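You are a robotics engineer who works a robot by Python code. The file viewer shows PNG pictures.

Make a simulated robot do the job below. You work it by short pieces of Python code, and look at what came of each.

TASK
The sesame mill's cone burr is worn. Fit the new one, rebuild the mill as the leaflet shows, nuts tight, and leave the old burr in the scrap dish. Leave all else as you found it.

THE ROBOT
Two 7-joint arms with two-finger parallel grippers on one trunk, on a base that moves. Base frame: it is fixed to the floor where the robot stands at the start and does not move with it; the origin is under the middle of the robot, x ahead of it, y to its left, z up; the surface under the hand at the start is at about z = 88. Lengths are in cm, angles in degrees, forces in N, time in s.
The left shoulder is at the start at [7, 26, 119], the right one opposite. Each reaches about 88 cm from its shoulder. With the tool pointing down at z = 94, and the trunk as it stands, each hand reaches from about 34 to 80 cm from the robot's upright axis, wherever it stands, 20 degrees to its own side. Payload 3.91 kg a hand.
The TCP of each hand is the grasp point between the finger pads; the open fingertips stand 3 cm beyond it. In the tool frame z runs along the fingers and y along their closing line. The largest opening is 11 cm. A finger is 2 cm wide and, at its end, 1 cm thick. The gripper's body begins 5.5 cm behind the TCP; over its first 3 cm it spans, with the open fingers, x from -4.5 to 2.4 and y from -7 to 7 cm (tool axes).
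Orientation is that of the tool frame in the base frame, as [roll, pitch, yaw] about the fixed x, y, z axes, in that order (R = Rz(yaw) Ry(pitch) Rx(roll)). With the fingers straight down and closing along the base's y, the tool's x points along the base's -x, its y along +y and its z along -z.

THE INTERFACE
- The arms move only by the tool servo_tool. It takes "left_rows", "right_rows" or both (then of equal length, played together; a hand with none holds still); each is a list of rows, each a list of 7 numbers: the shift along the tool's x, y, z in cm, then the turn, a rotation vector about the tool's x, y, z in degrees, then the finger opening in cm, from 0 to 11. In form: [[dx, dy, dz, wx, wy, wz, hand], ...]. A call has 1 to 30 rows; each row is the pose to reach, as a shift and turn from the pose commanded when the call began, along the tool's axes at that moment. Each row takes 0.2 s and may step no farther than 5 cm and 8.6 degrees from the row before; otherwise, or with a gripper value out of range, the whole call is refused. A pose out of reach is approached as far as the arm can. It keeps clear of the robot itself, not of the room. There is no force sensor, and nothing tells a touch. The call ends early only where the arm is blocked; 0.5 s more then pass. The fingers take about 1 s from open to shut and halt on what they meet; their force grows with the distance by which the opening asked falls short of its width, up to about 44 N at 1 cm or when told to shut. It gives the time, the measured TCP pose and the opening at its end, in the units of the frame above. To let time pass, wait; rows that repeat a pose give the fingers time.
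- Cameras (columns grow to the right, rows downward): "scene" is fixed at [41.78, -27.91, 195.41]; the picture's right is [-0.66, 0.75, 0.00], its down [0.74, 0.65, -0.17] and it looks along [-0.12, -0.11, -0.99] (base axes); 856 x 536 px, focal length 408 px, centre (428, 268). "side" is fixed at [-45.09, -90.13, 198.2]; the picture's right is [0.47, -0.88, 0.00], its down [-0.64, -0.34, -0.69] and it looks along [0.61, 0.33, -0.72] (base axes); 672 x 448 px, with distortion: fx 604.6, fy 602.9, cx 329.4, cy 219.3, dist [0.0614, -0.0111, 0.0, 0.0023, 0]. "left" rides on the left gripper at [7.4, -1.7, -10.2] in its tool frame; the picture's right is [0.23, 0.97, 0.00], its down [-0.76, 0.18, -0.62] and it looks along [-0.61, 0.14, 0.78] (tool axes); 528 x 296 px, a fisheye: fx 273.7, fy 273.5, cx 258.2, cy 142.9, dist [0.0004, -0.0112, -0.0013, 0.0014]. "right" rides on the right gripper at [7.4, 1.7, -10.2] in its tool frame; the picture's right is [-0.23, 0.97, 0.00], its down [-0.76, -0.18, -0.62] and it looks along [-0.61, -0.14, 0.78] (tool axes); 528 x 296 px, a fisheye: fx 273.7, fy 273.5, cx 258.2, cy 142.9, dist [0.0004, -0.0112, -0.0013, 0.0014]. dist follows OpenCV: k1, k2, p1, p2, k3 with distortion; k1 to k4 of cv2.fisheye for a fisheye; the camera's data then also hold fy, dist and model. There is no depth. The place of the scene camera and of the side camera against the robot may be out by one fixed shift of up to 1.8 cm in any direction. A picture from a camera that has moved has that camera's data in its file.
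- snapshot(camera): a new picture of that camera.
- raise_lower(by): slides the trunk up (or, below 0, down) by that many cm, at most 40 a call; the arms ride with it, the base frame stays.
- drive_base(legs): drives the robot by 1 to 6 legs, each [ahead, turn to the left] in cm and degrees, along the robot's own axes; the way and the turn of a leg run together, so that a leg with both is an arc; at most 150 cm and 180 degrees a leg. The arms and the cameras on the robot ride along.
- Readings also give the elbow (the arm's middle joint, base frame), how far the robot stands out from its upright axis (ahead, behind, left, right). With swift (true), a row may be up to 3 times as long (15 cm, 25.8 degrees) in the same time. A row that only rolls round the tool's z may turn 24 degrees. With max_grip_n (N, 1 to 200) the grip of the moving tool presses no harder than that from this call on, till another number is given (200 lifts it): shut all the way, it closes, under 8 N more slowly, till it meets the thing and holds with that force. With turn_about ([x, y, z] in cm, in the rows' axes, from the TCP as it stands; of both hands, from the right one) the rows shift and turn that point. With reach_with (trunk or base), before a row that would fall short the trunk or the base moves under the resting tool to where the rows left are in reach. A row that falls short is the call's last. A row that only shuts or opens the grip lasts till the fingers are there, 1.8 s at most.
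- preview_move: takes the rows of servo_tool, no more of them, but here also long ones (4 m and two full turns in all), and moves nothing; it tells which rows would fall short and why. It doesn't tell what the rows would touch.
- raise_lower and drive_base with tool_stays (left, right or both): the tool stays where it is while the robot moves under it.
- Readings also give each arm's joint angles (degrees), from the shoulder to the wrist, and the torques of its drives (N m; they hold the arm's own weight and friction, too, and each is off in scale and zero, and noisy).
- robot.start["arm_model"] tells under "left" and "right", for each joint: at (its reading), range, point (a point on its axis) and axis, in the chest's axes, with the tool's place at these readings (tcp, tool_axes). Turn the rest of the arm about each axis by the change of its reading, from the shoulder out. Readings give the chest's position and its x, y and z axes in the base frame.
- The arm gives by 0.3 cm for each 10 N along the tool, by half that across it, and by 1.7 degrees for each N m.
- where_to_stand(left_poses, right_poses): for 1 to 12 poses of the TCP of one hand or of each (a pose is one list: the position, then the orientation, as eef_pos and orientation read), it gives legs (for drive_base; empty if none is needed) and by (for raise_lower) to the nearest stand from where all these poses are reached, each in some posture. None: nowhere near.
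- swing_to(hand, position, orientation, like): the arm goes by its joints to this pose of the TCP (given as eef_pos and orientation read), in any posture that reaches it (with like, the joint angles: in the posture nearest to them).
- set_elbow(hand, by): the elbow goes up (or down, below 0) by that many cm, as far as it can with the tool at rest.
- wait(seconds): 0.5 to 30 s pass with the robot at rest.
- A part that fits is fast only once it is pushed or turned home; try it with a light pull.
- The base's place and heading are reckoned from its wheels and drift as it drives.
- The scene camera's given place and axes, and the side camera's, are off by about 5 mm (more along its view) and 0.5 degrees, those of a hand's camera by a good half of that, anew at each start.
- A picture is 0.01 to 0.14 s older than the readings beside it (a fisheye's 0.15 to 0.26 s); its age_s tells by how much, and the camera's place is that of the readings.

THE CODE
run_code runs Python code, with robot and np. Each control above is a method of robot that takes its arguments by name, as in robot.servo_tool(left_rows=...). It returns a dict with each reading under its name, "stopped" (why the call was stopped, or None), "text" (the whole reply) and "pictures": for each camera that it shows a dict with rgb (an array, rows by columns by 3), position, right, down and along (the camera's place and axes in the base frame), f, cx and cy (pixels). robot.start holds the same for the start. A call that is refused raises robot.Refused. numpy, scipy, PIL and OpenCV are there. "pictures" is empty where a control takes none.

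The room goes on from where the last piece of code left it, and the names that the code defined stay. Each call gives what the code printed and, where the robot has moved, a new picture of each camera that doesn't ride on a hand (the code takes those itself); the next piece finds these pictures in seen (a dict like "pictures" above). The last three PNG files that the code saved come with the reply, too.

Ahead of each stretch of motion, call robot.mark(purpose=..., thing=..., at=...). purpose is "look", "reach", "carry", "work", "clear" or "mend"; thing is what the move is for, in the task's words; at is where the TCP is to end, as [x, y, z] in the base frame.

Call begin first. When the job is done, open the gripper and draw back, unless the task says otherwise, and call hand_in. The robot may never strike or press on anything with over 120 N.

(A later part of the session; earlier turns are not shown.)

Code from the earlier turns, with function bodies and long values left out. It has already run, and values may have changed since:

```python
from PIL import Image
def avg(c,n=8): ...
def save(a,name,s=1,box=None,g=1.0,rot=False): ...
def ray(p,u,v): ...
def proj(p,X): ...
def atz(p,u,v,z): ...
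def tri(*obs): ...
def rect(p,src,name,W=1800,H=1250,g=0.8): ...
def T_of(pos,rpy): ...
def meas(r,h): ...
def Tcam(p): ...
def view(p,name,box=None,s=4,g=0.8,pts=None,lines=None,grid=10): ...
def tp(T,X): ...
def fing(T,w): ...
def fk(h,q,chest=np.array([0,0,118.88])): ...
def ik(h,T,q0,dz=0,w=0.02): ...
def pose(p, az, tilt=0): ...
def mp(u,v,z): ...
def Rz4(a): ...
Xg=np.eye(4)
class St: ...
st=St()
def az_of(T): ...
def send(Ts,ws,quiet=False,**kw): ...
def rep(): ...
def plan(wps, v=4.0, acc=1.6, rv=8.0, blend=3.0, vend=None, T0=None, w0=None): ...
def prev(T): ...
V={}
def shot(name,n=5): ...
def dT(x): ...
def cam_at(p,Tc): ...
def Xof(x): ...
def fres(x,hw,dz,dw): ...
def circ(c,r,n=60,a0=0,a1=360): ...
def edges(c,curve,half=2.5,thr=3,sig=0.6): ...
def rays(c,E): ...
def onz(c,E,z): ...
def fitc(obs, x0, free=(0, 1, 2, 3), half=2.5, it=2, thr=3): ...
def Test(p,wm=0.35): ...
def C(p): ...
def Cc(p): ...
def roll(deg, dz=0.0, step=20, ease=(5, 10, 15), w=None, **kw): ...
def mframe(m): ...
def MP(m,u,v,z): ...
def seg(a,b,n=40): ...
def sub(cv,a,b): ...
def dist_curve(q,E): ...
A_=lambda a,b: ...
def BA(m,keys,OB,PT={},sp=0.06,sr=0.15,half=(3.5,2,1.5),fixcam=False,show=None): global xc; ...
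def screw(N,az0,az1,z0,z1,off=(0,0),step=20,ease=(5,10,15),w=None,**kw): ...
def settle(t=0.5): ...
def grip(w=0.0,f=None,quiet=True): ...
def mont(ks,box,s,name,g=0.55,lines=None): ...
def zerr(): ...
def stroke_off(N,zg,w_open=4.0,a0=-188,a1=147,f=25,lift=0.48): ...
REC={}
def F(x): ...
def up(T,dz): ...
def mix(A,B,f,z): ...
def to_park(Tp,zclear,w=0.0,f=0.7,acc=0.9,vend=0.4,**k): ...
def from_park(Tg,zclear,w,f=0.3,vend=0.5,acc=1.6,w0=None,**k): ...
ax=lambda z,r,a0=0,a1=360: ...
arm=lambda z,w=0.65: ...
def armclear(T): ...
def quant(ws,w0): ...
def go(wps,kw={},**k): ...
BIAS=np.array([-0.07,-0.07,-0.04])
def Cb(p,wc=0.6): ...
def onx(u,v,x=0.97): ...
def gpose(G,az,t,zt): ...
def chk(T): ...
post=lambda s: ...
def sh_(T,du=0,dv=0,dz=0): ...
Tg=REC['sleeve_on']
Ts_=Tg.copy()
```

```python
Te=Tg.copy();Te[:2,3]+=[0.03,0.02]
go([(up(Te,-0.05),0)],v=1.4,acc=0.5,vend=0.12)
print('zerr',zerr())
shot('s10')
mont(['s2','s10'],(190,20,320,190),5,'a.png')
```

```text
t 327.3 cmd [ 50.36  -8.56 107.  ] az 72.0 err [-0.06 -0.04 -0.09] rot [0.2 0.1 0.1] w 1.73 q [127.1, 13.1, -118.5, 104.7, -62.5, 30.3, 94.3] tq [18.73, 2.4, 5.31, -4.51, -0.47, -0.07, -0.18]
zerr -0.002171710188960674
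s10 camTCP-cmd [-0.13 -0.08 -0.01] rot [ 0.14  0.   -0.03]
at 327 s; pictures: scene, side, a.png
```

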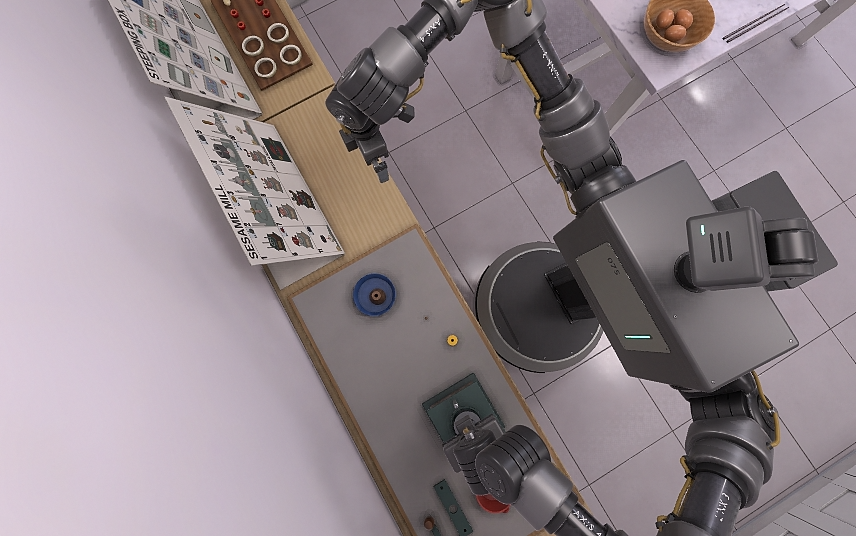

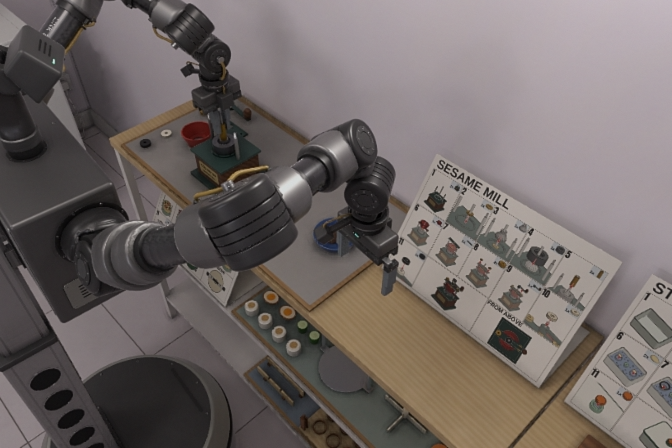

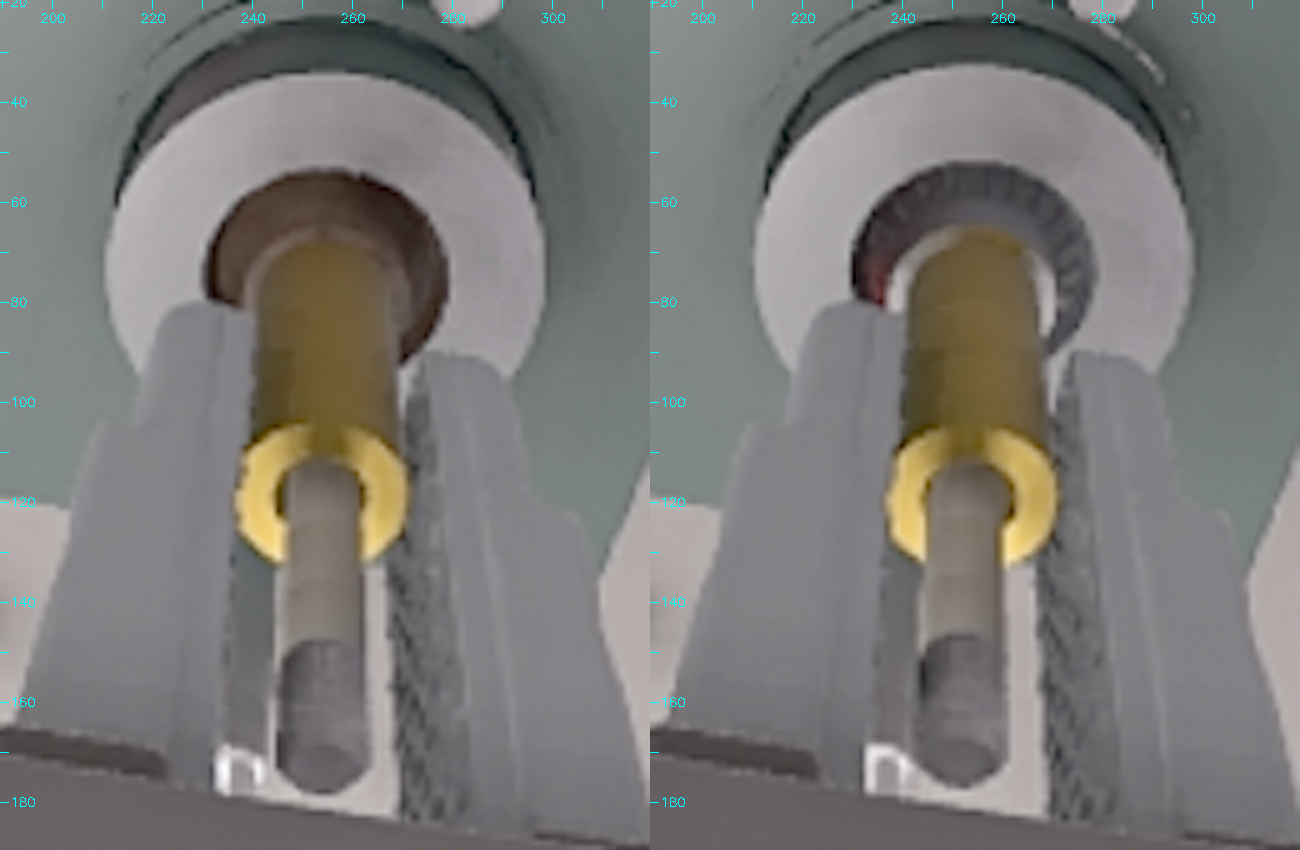

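```python
T0=st.T.copy();A=up(T0,8)
robot.mark(purpose='clear',thing='brass sleeve',at=[float(x) for x in A[:3,3]])
grip(3.4)
shot('s11')
Tp=REC['hop_park']
robot.mark(purpose='reach',thing='red hopper',at=[float(x) for x in Tp[:3,3]])
go([(A,3.4),(mix(A,Tp,0.7,113),8),(up(Tp,8),10),(Tp,10)],blend=2,acc=1.2,vend=0.25)
shot('h6')
mont(['h4','h6'],(110,0,400,220),2.7,'a.png')
mont(['s1','s11'],(190,20,320,190),5,'b.png')
```

```text
s11 camTCP-cmd [-0.02  0.03 -0.04] rot [ 0.24  0.07 -0.03]
t 332.8 cmd [58.62  7.13 94.25] az 72.0 err [ 0.03 -0.02 -0.07] rot [-0.   0.1  0.1] w 9.95 q [112.1, 36.1, -123.4, 106.6, -66.1, 11.2, 72.0] tq [19.85, -2.12, 7.22, -2.1, 0.14, -0.07, -0.14]
h6 camTCP-cmd [-0.12 -0.11 -0.01] rot [-0.06  0.04  0.1 ]
at 333 s; pictures: scene, side, a.png, b.png
```

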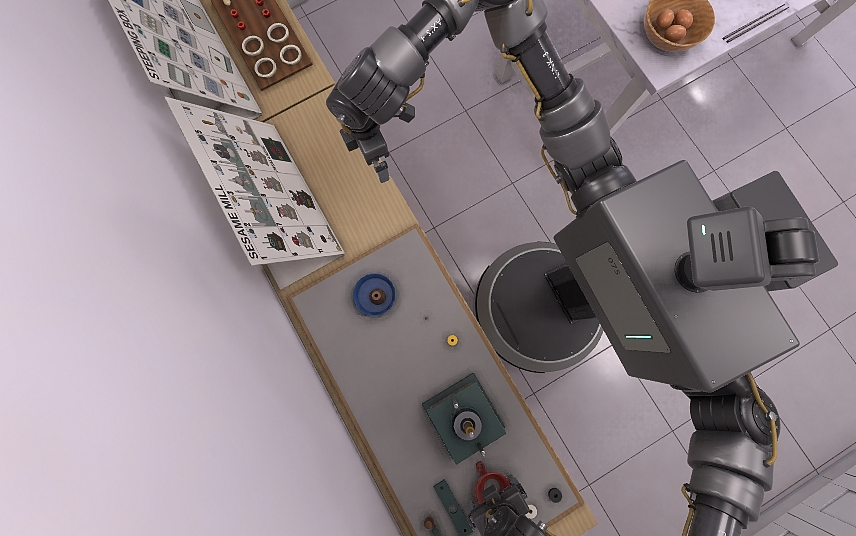

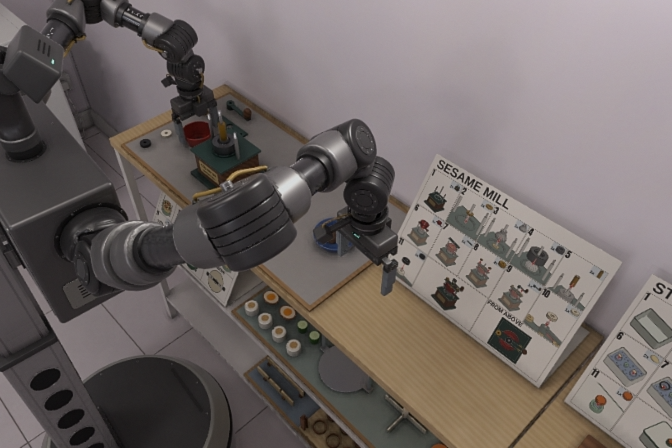

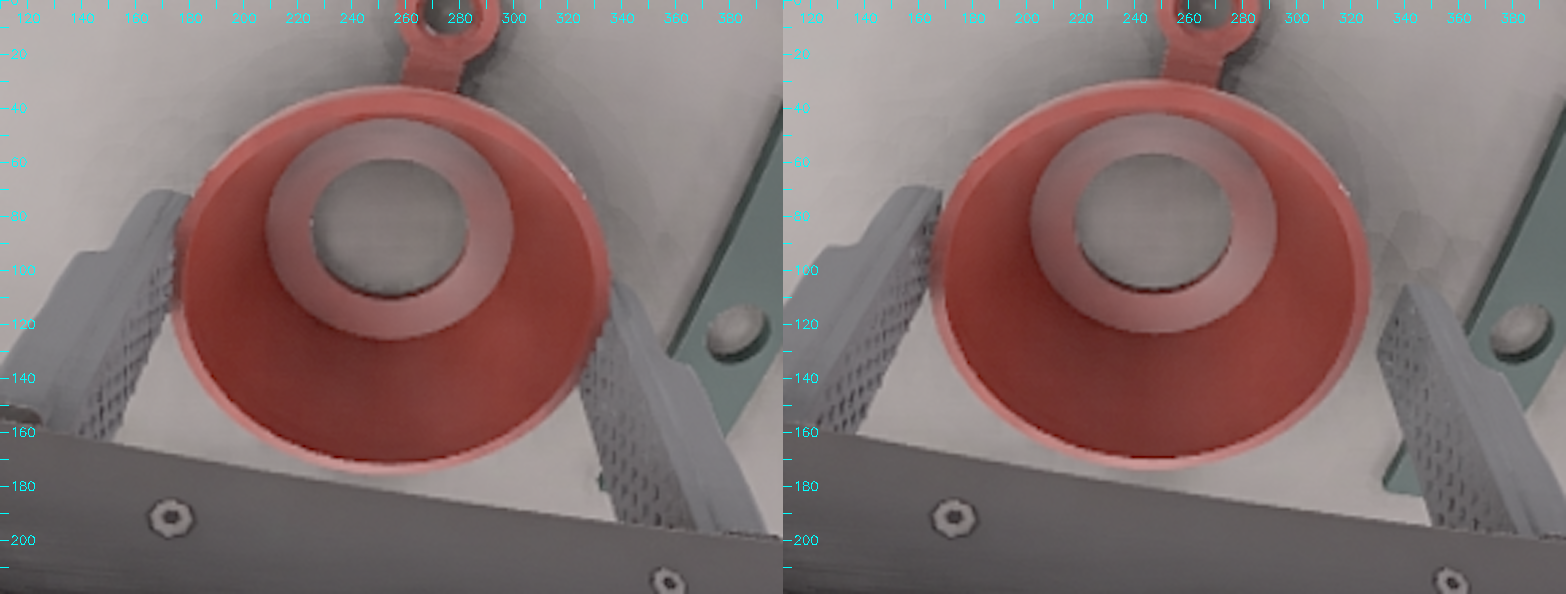

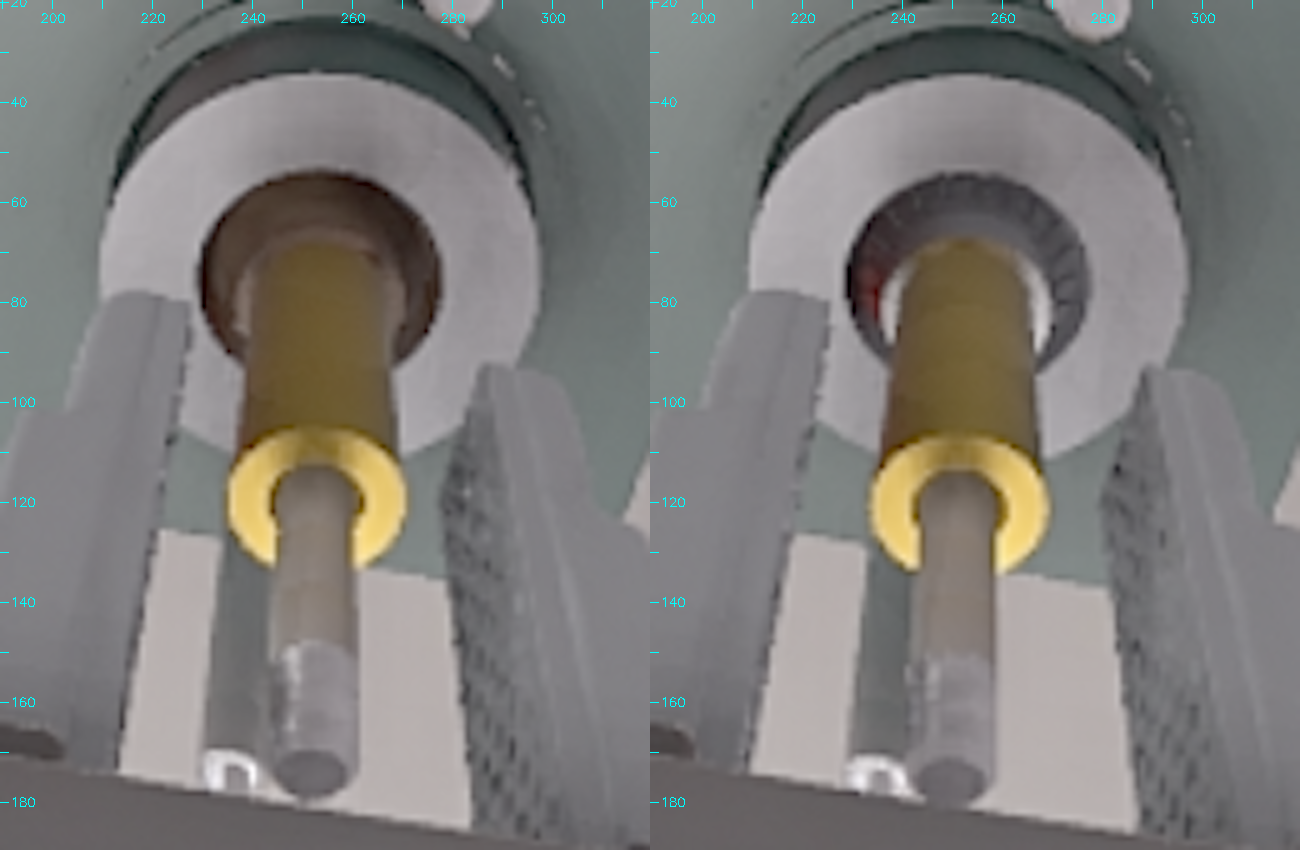

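```python
def hopfit(k):
    c=Cc(V[k]);T=V[k]['Tcmd'];P=T[:3,3]
    d=np.array([0,0])
    if k=='h6': d=-0.45*T[:2,1]
    a,n,res=fitc([(c,[(72-50,72+50),(72+140,72+220)])],[P[0]+d[0],P[1]+d[1],P[2]-1.8,4.4],free=(0,1,3),half=3)
    b,n2,res2=fitc([(c,[(0,360)])],[P[0]+d[0],P[1]+d[1],P[2]-5.2,3.0],free=(0,1,3),half=3)
    f=lambda x:(np.linalg.inv(T)@np.r_[x[:3],1])[:3]
    print(k,'rim',f(a),a[3].round(2),res,'low',f(b),b[3].round(2),res2)
    return a,b
for k in ['h2','h3','h4','h5','h6']: hopfit(k)
mont(['h2','h3'],(110,0,400,220),2.7,'a.png')
```

```text
h2 rim [-0.03 -0.01  1.8 ] 4.37 0.017 low [-0.17  0.01  5.2 ] 2.99 0.036
h3 rim [-0.03  0.    1.8 ] 4.37 0.015 low [-0.27  0.04  5.2 ] 2.94 0.009
h4 rim [-0.02 -0.02  1.8 ] 4.37 0.013 low [-0.21  0.03  5.2 ] 2.97 0.026
h5 rim [-0.02 -0.02  1.8 ] 4.37 0.011 low [-0.22  0.03  5.2 ] 2.96 0.023
h6 rim [ 0.02 -0.48  1.8 ] 4.35 0.014 low [-0.19 -0.44  5.2 ] 2.94 0.011
at 333 s; pictures: a.png
```

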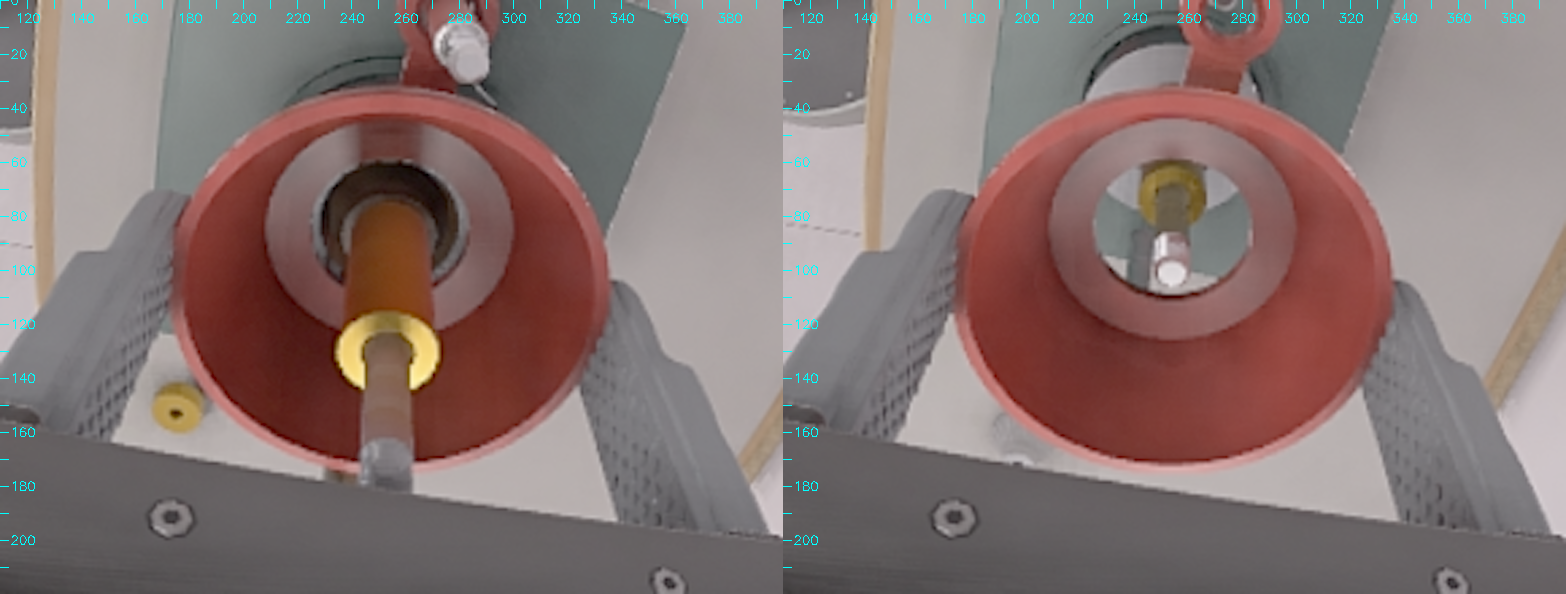

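```python
T1=st.T@dT([0,-0.46,0,0,0,0])
robot.mark(purpose='reach',thing='red hopper',at=[float(x) for x in T1[:3,3]])
send([st.T@dT([0,-0.3,0,0,0,0]),T1],[10,9.5],quiet=True)
grip(0,30,quiet=False)
shot('h7');hopfit('h7')
a=view(V['h3'],None,(225,0,325,60),8,g=0.6);b=view(V['h7'],None,(225,0,325,60),8,g=0.6)
Image.fromarray(np.hstack([a,b])).save('b.png')
mont(['h3','h7'],(110,0,400,220),2.7,'a.png')
```

```text
t 335.2 cmd [58.18  7.27 94.25] az 72.0 err [-0.12  0.04 -0.08] rot [-0.1  0.2  0.1] w 8.63 q [112.1, 36.5, -123.2, 107.8, -66.2, 10.7, 72.8] tq [19.29, -2.69, 7.2, -2.57, 0.15, -0.04, -0.16]
h7 camTCP-cmd [-0.08  0.01 -0.06] rot [-0.08  0.11  0.06]
h7 rim [ 0.01 -0.03  1.8 ] 4.35 0.013 low [-0.21  0.01  5.2 ] 2.93 0.009
at 335 s; pictures: scene, side, b.png, a.png
```

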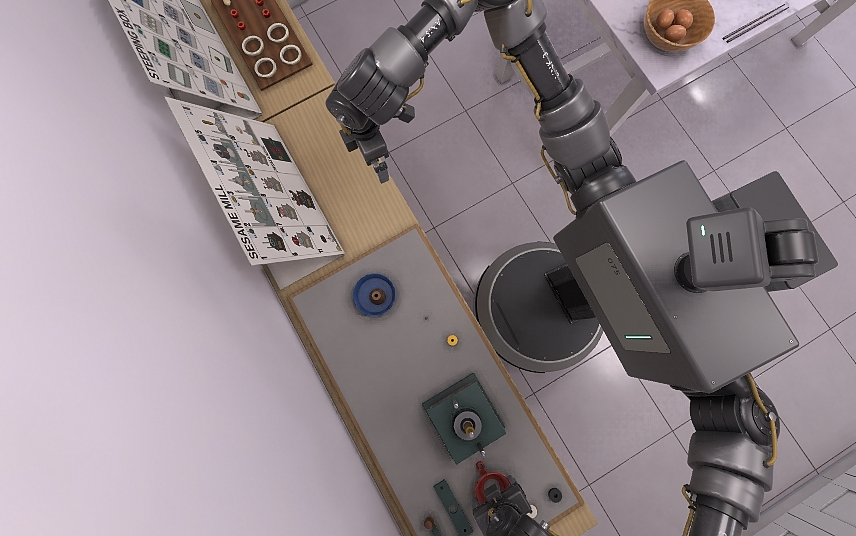

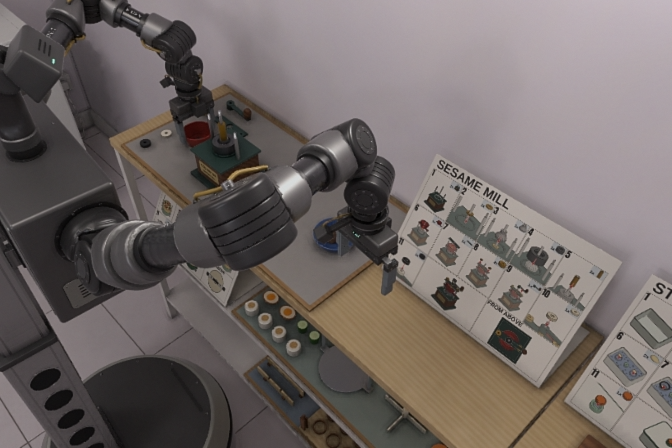

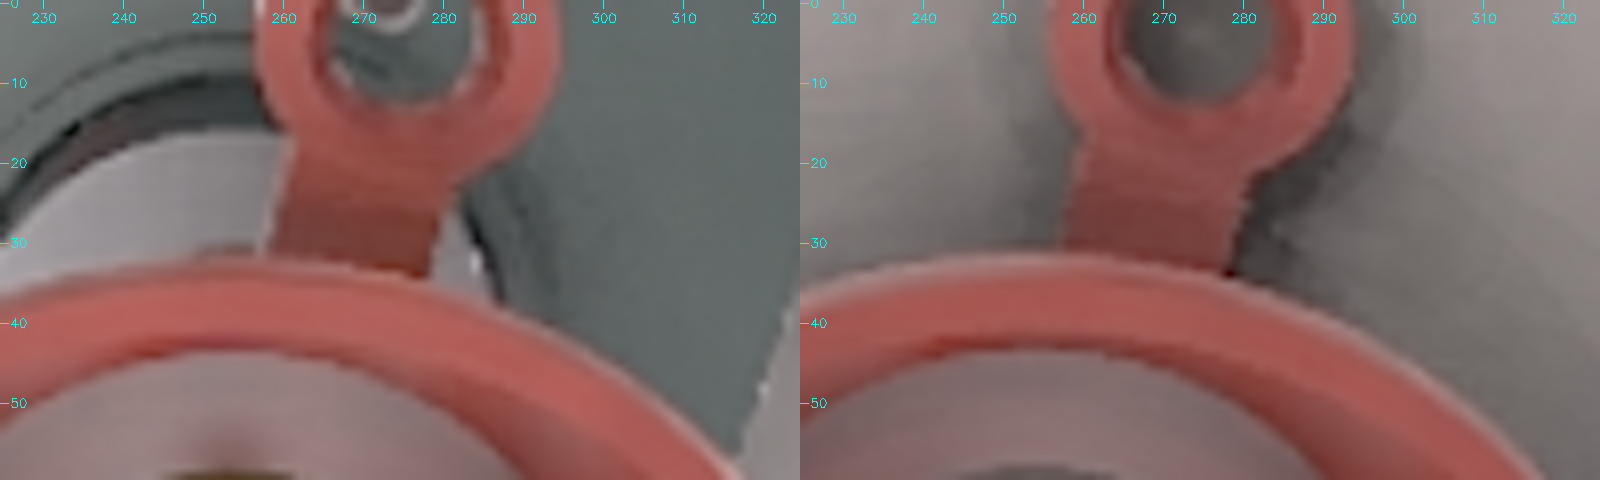

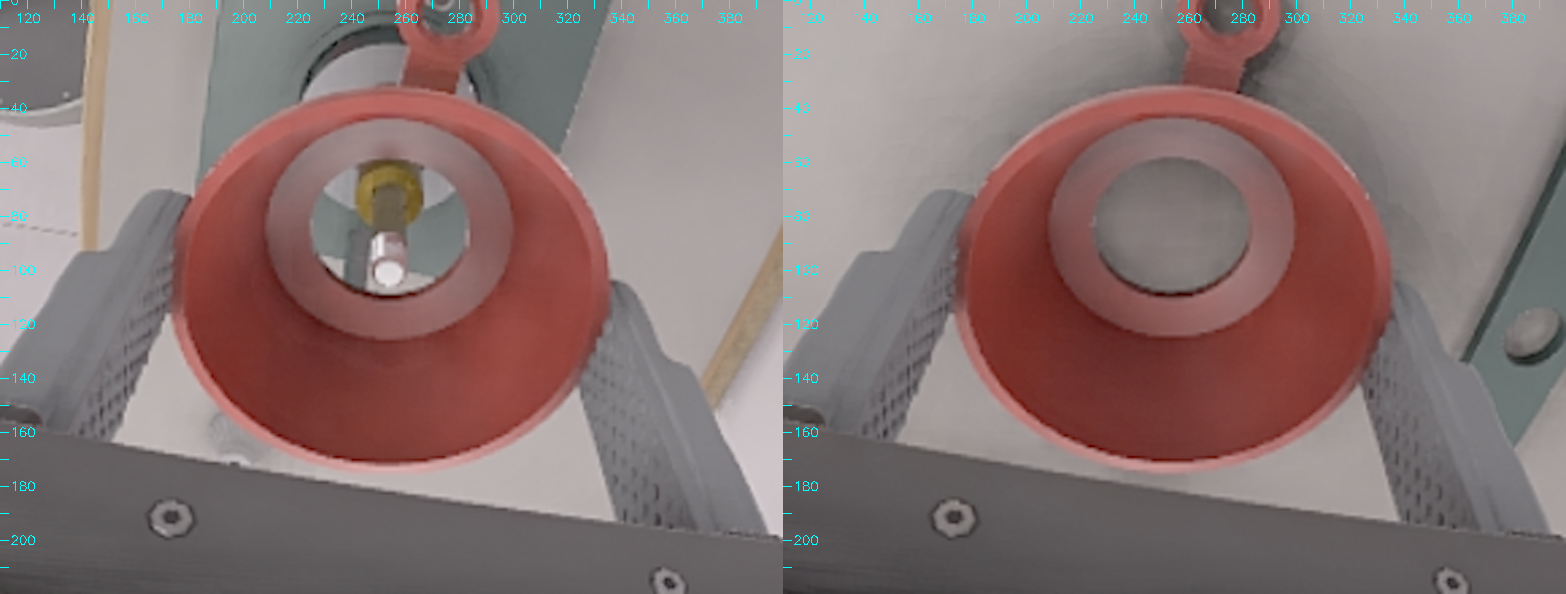

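```python
Tg=REC['hop_on']
robot.mark(purpose='carry',thing='red hopper',at=[float(x) for x in Tg[:3,3]])
T0=st.T.copy()
go([(up(T0,14),0),(mix(T0,Tg,0.25,118.5),0),(up(Tg,13.5),0),(up(Tg,6.8),0)],blend=2,acc=1.0,vend=0.15)
shot('h8');hopfit('h8')
a=view(V['h3'],None,(225,0,325,120),7,g=0.6);b=view(V['h8'],None,(225,0,325,120),7,g=0.6)
Image.fromarray(np.hstack([a,b])).save('b.png')
d=avg('side',8);view(d,'c.png',(185,85,275,175),10,g=0.6);
```

```text
t 341.0 cmd [ 50.33  -8.58 112.9 ] az 72.0 err [-0.12 -0.13 -0.13] rot [-0.1  0.2  0.1] w 8.63 q [132.5, 12.9, -116.2, 101.1, -66.9, 37.4, 90.7] tq [18.46, 0.92, 5.93, -5.47, 0.14, -0.04, -0.2]
h8 camTCP-cmd [-0.11 -0.08 -0.12] rot [-0.13  0.19  0.03]
h8 rim [ 0.01 -0.02  1.8 ] 4.34 0.012 low [-0.22  0.01  5.2 ] 2.92 0.008
at 341 s; pictures: scene, side, b.png, c.png
```

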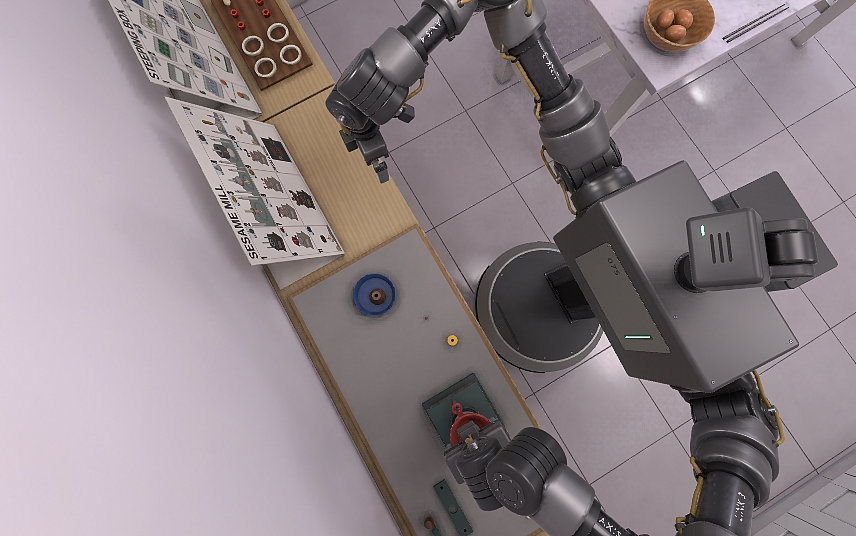

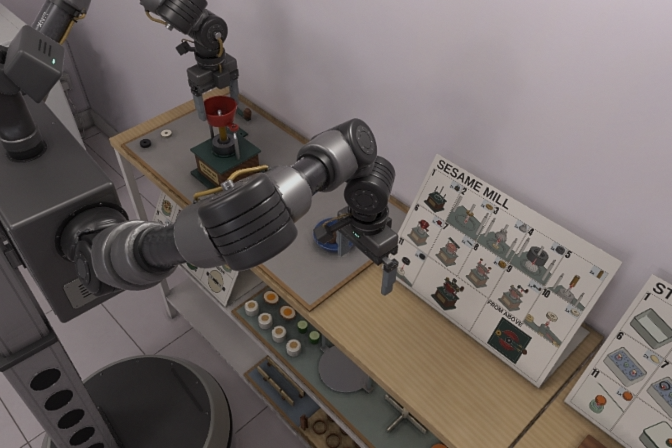

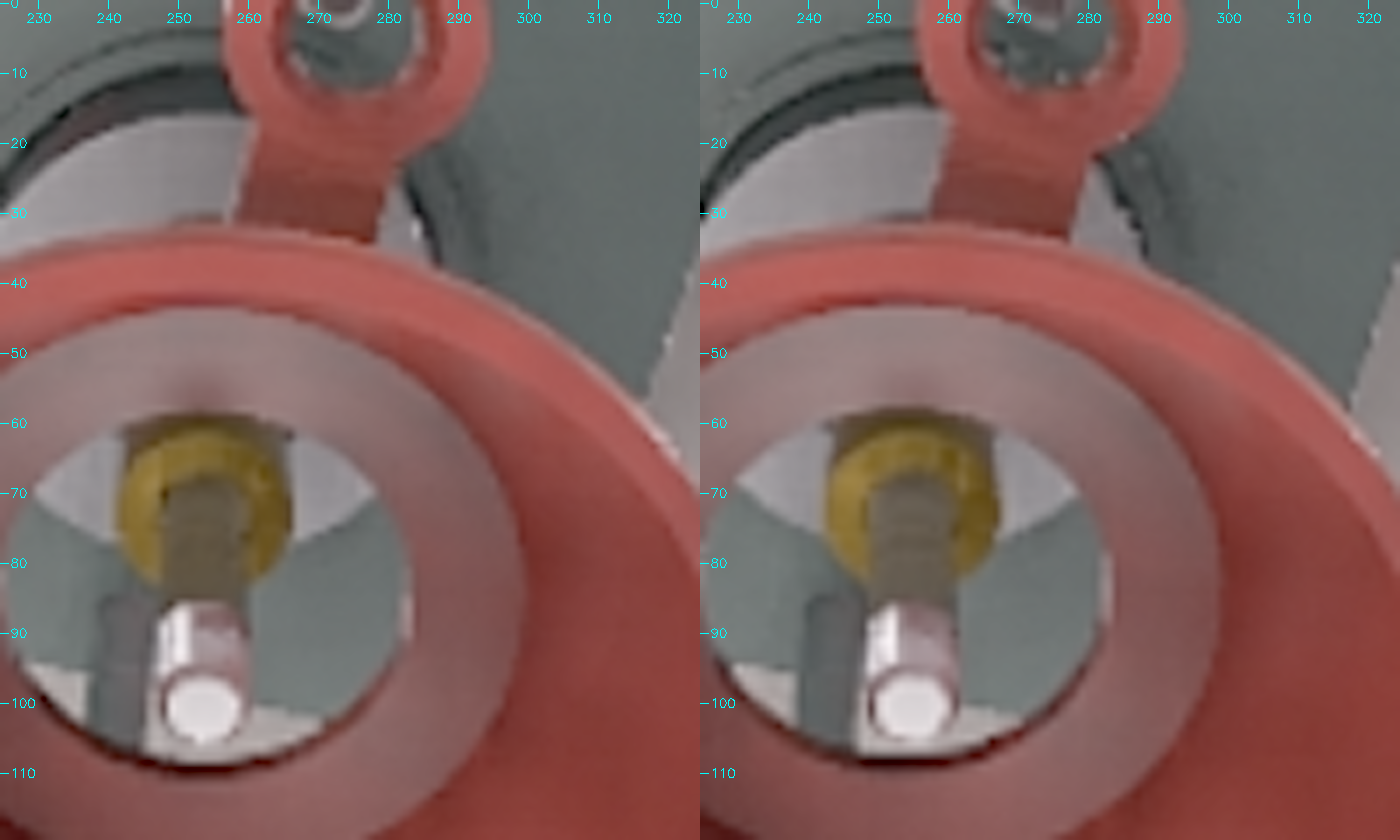

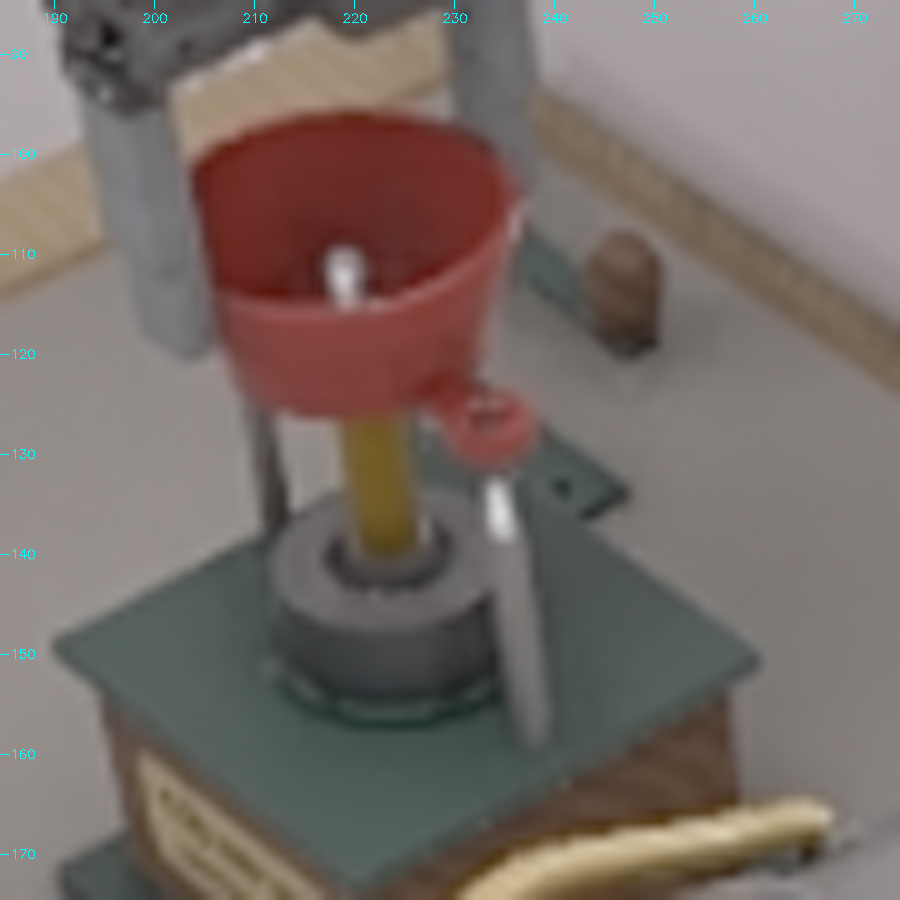

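```python
Te=sh_(Tg,0.05,0,0)
go([(up(Te,6.0),0),(up(Te,3.0),0)],v=0.7,acc=0.35,vend=0.25,blend=0.4)
print('zerr',zerr());shot('h9');hopfit('h9')
mont(['h8','h9'],(160,0,350,190),4,'a.png')
d=avg('side',8);view(d,'c.png',(185,85,275,175),10,g=0.6);
```

```text
t 342.9 cmd [ 50.38  -8.6  109.1 ] az 72.0 err [-0.05 -0.02 -0.11] rot [-0.1  0.2  0.1] w 8.63 q [129.0, 13.2, -117.3, 103.7, -64.2, 32.5, 93.2] tq [19.38, 1.85, 6.58, -4.79, 0.15, -0.1, -0.12]
zerr -0.0007466282212504893
h9 camTCP-cmd [-0.18  0.    0.01] rot [-0.11  0.19  0.06]
h9 rim [ 0.01 -0.02  1.8 ] 4.34 0.012 low [-0.2  0.   5.2] 2.94 0.015
at 343 s; pictures: scene, side, a.png, c.png
```

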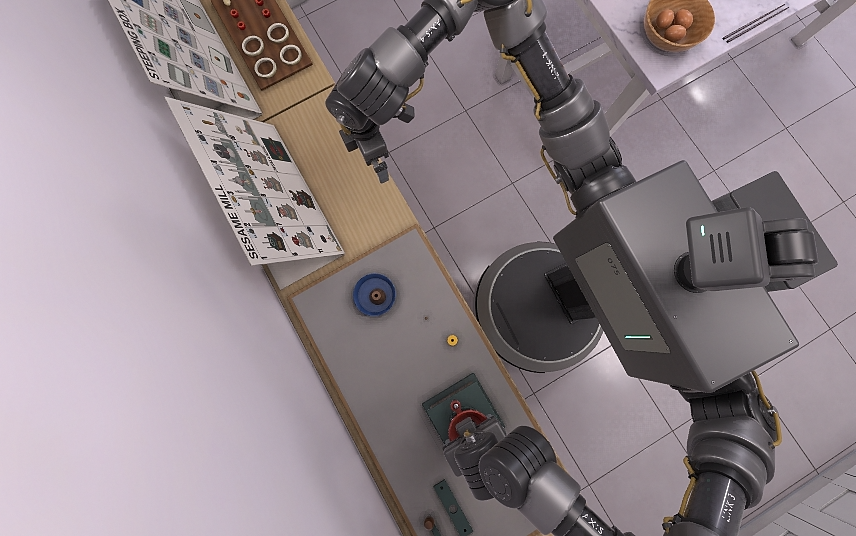

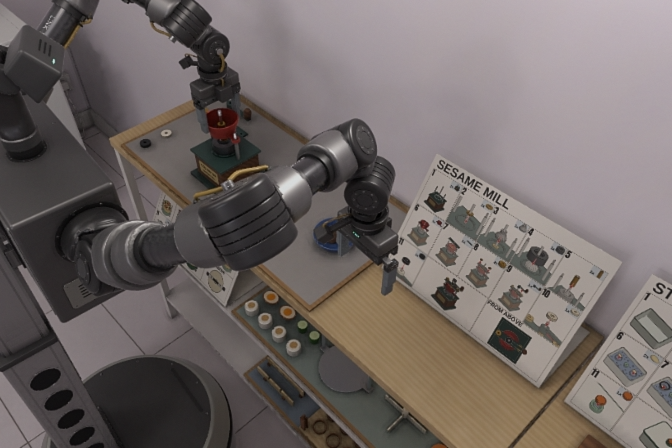

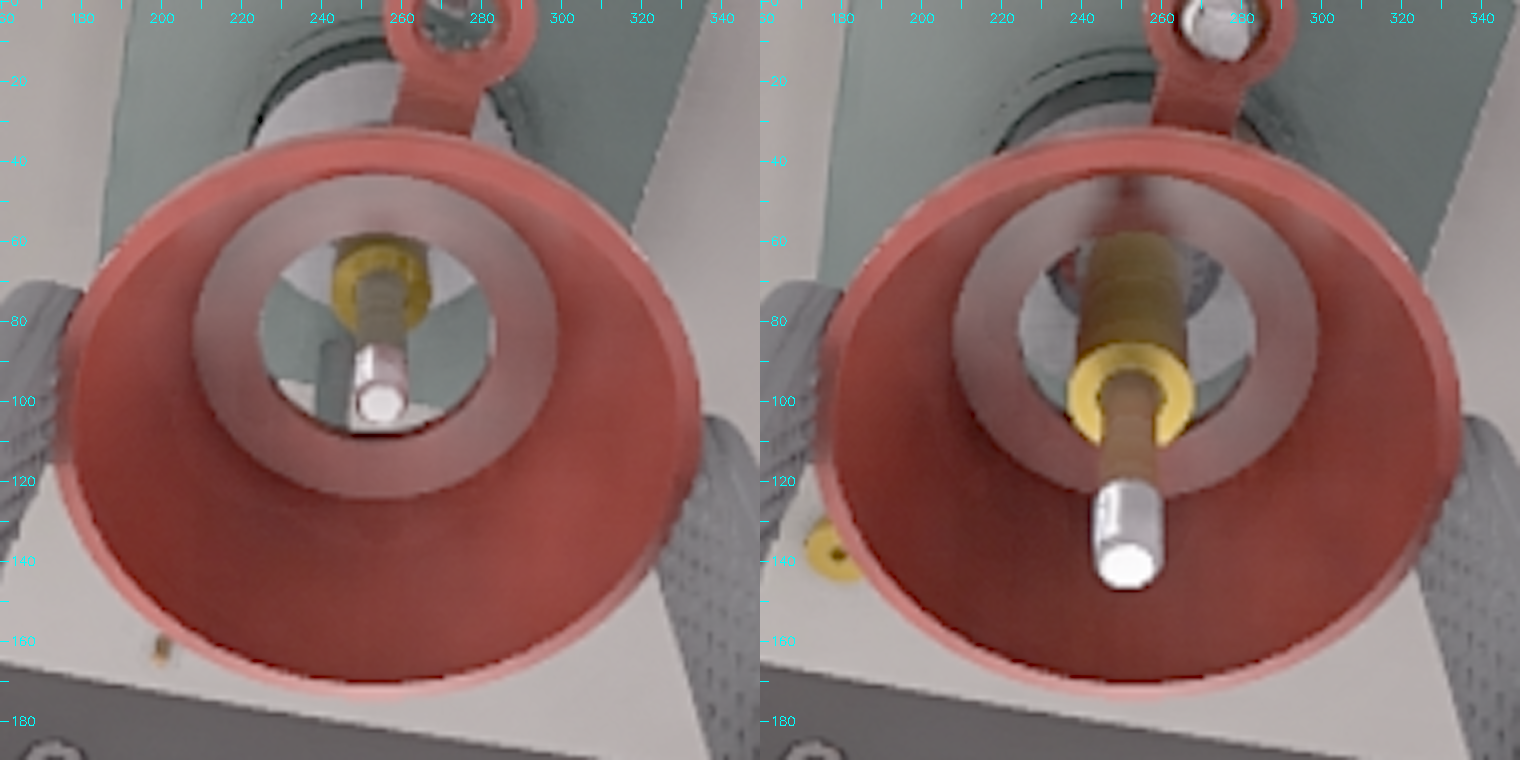

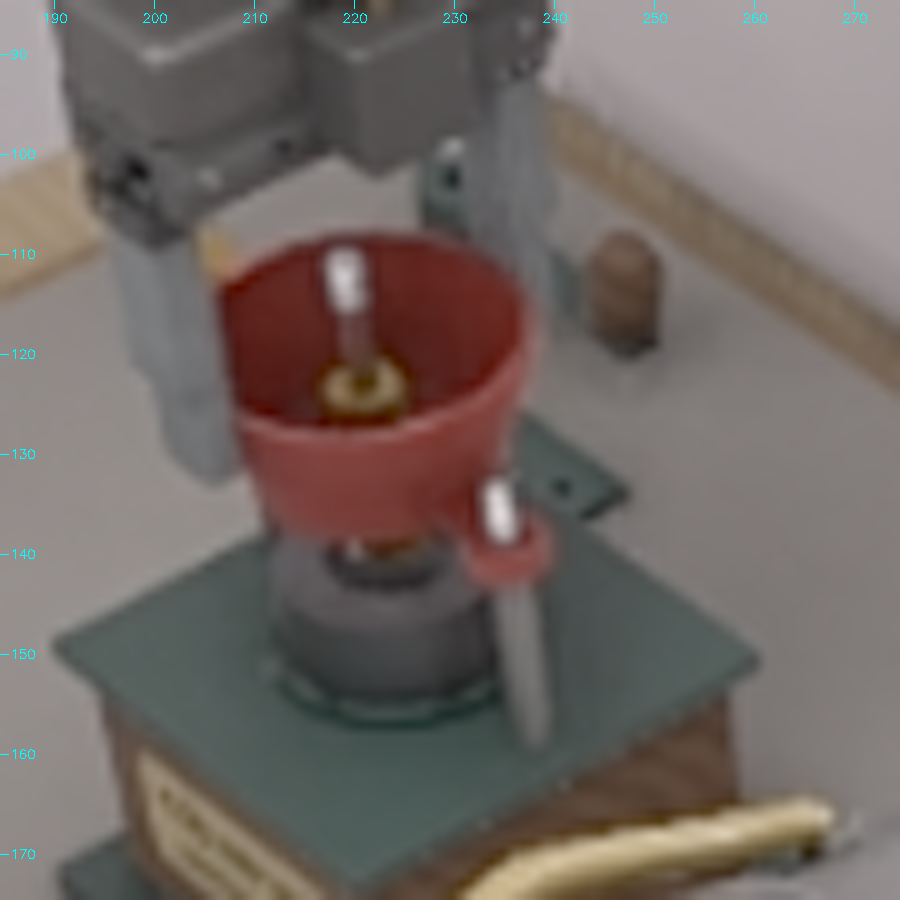

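```python
go([(up(Tg,0.0),0)],v=0.9,acc=0.4,vend=0.1)
print('zerr',zerr());shot('h10');hopfit('h10')
mont(['h2','h10'],(160,0,350,190),4,'a.png')
d=avg('side',8);view(d,'c.png',(185,85,275,175),10,g=0.6);
```

```text
t 344.9 cmd [ 50.33  -8.58 106.1 ] az 72.0 err [ 0.04  0.02 -0.07] rot [-0.   0.2  0.1] w 8.63 q [125.6, 13.3, -117.7, 105.1, -63.2, 28.5, 94.5] tq [19.11, 0.85, 6.37, -4.74, 0.14, -0.08, -0.19]
zerr 0.03727502850846065
h10 camTCP-cmd [-0.07 -0.    0.04] rot [-0.19  0.16  0.07]
h10 rim [ 0.01 -0.02  1.8 ] 4.34 0.013 low [-0.15 -0.01  5.2 ] 2.96 0.028
at 345 s; pictures: scene, side, a.png, c.png
```

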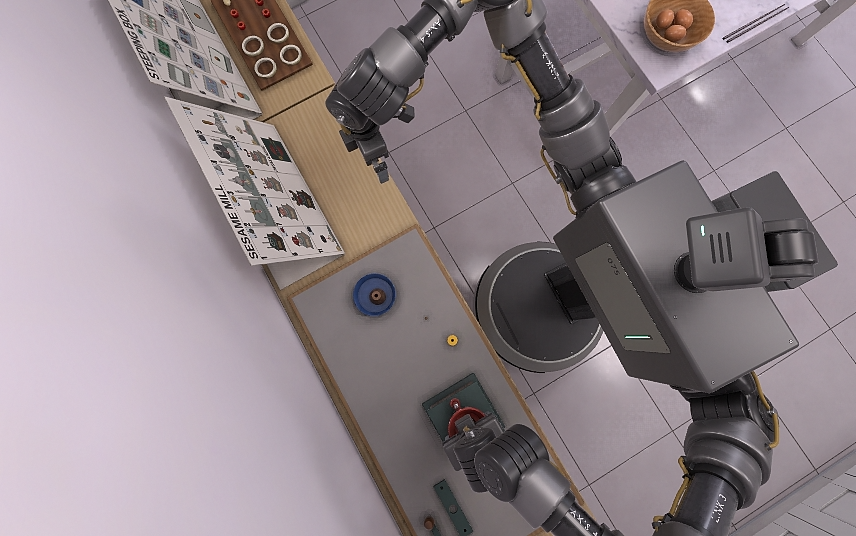

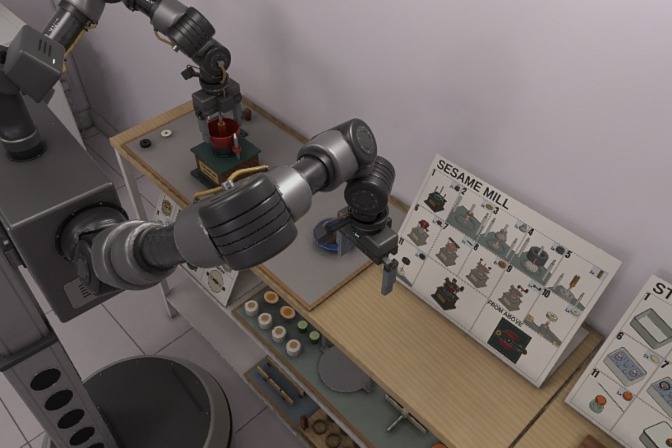

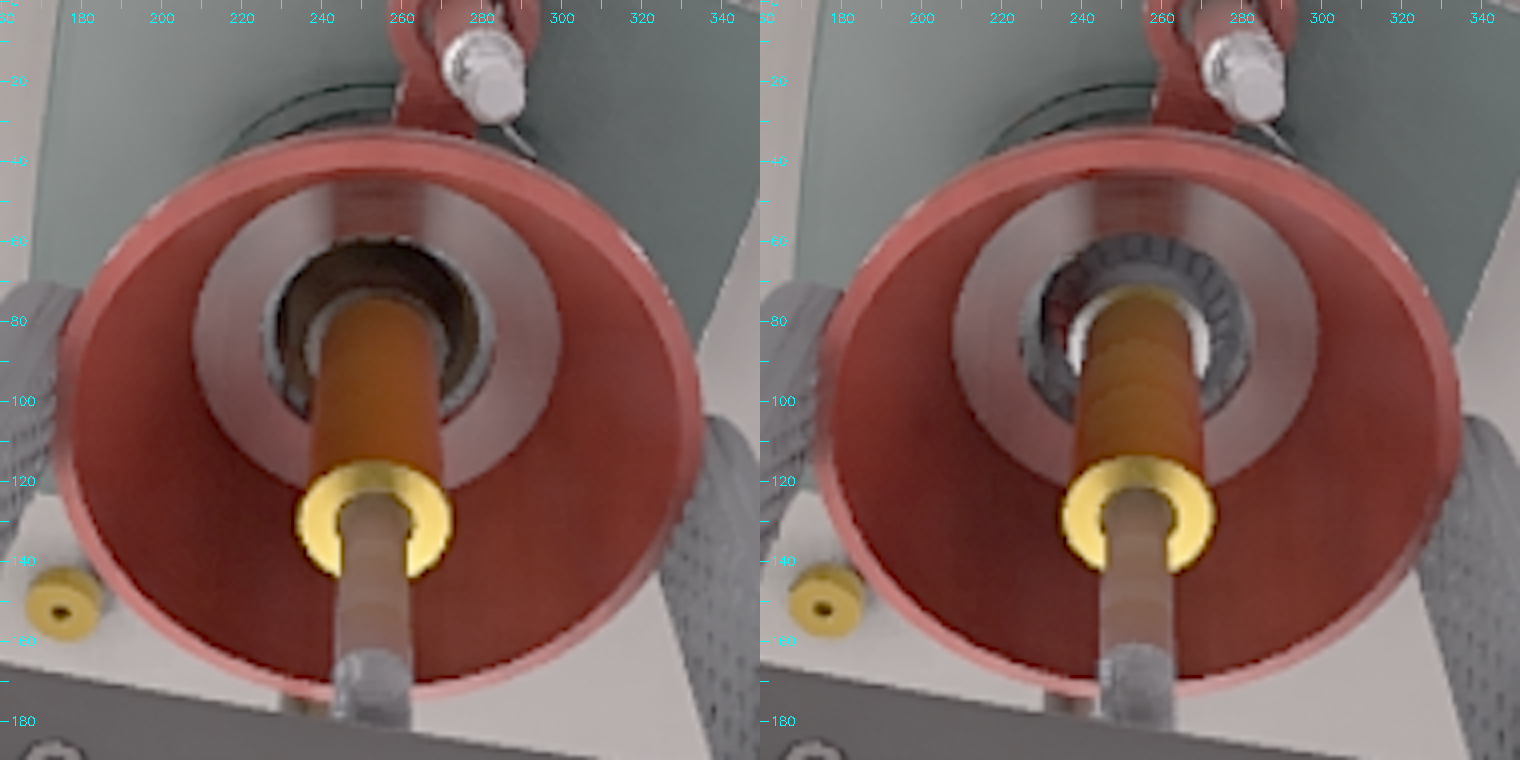

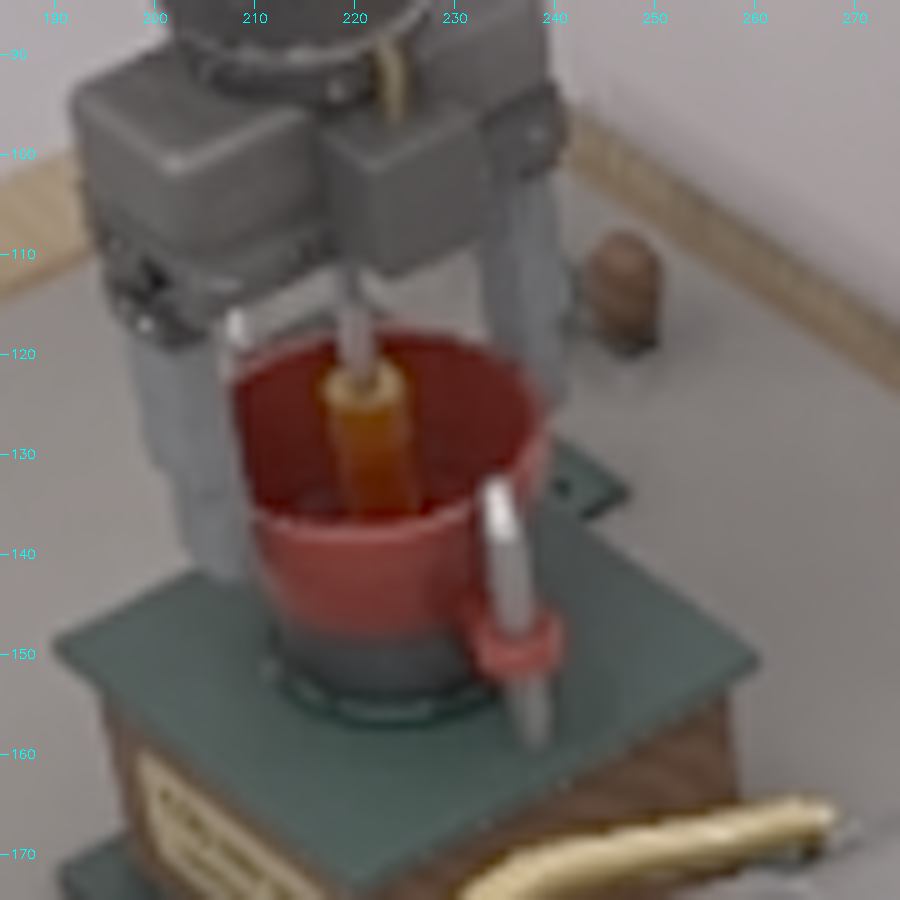

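```python
print(BIAS)
def ov(k,lines,pts,name,s=3,half=60):
    c=Cb(V[k]);q=proj(c,pts).mean(0)
    return view(c,name,(q[0]-half,q[1]-half,q[0]+half,q[1]+half),s,g=0.6,lines=lines)
B=REC['bridge_park'][:3,3]+BIAS;B[2]=89.4
hb=REC['bridge_park'][:3,0]
L=[circ(B,1.0),circ(B+5.33*hb,0.4),circ(B-5.33*hb,0.4)]
ims=[]
for k in ['h7','s7','h8']:
    c=Cb(V[k]);print(k,proj(c,[B,B+5.33*hb,B-5.33*hb]))
view(Cb(V['h7']),'a.png',(330,20,480,200),5,g=0.6,lines=L)
mont(['g2','g3','g4'],(170,0,340,190),3,'b.png')
```

```text
[-0.07 -0.07 -0.04]
h7 [[390.72 124.91]
 [422.81  61.95]
 [360.84 175.44]]
s7 [[316.93 208.93]
 [340.27 169.1 ]
 [298.51 238.31]]
h8 [[ 390.2   -69.99]
 [ 399.5  -102.87]
 [ 379.13  -34.39]]
at 345 s; pictures: a.png, b.png
```

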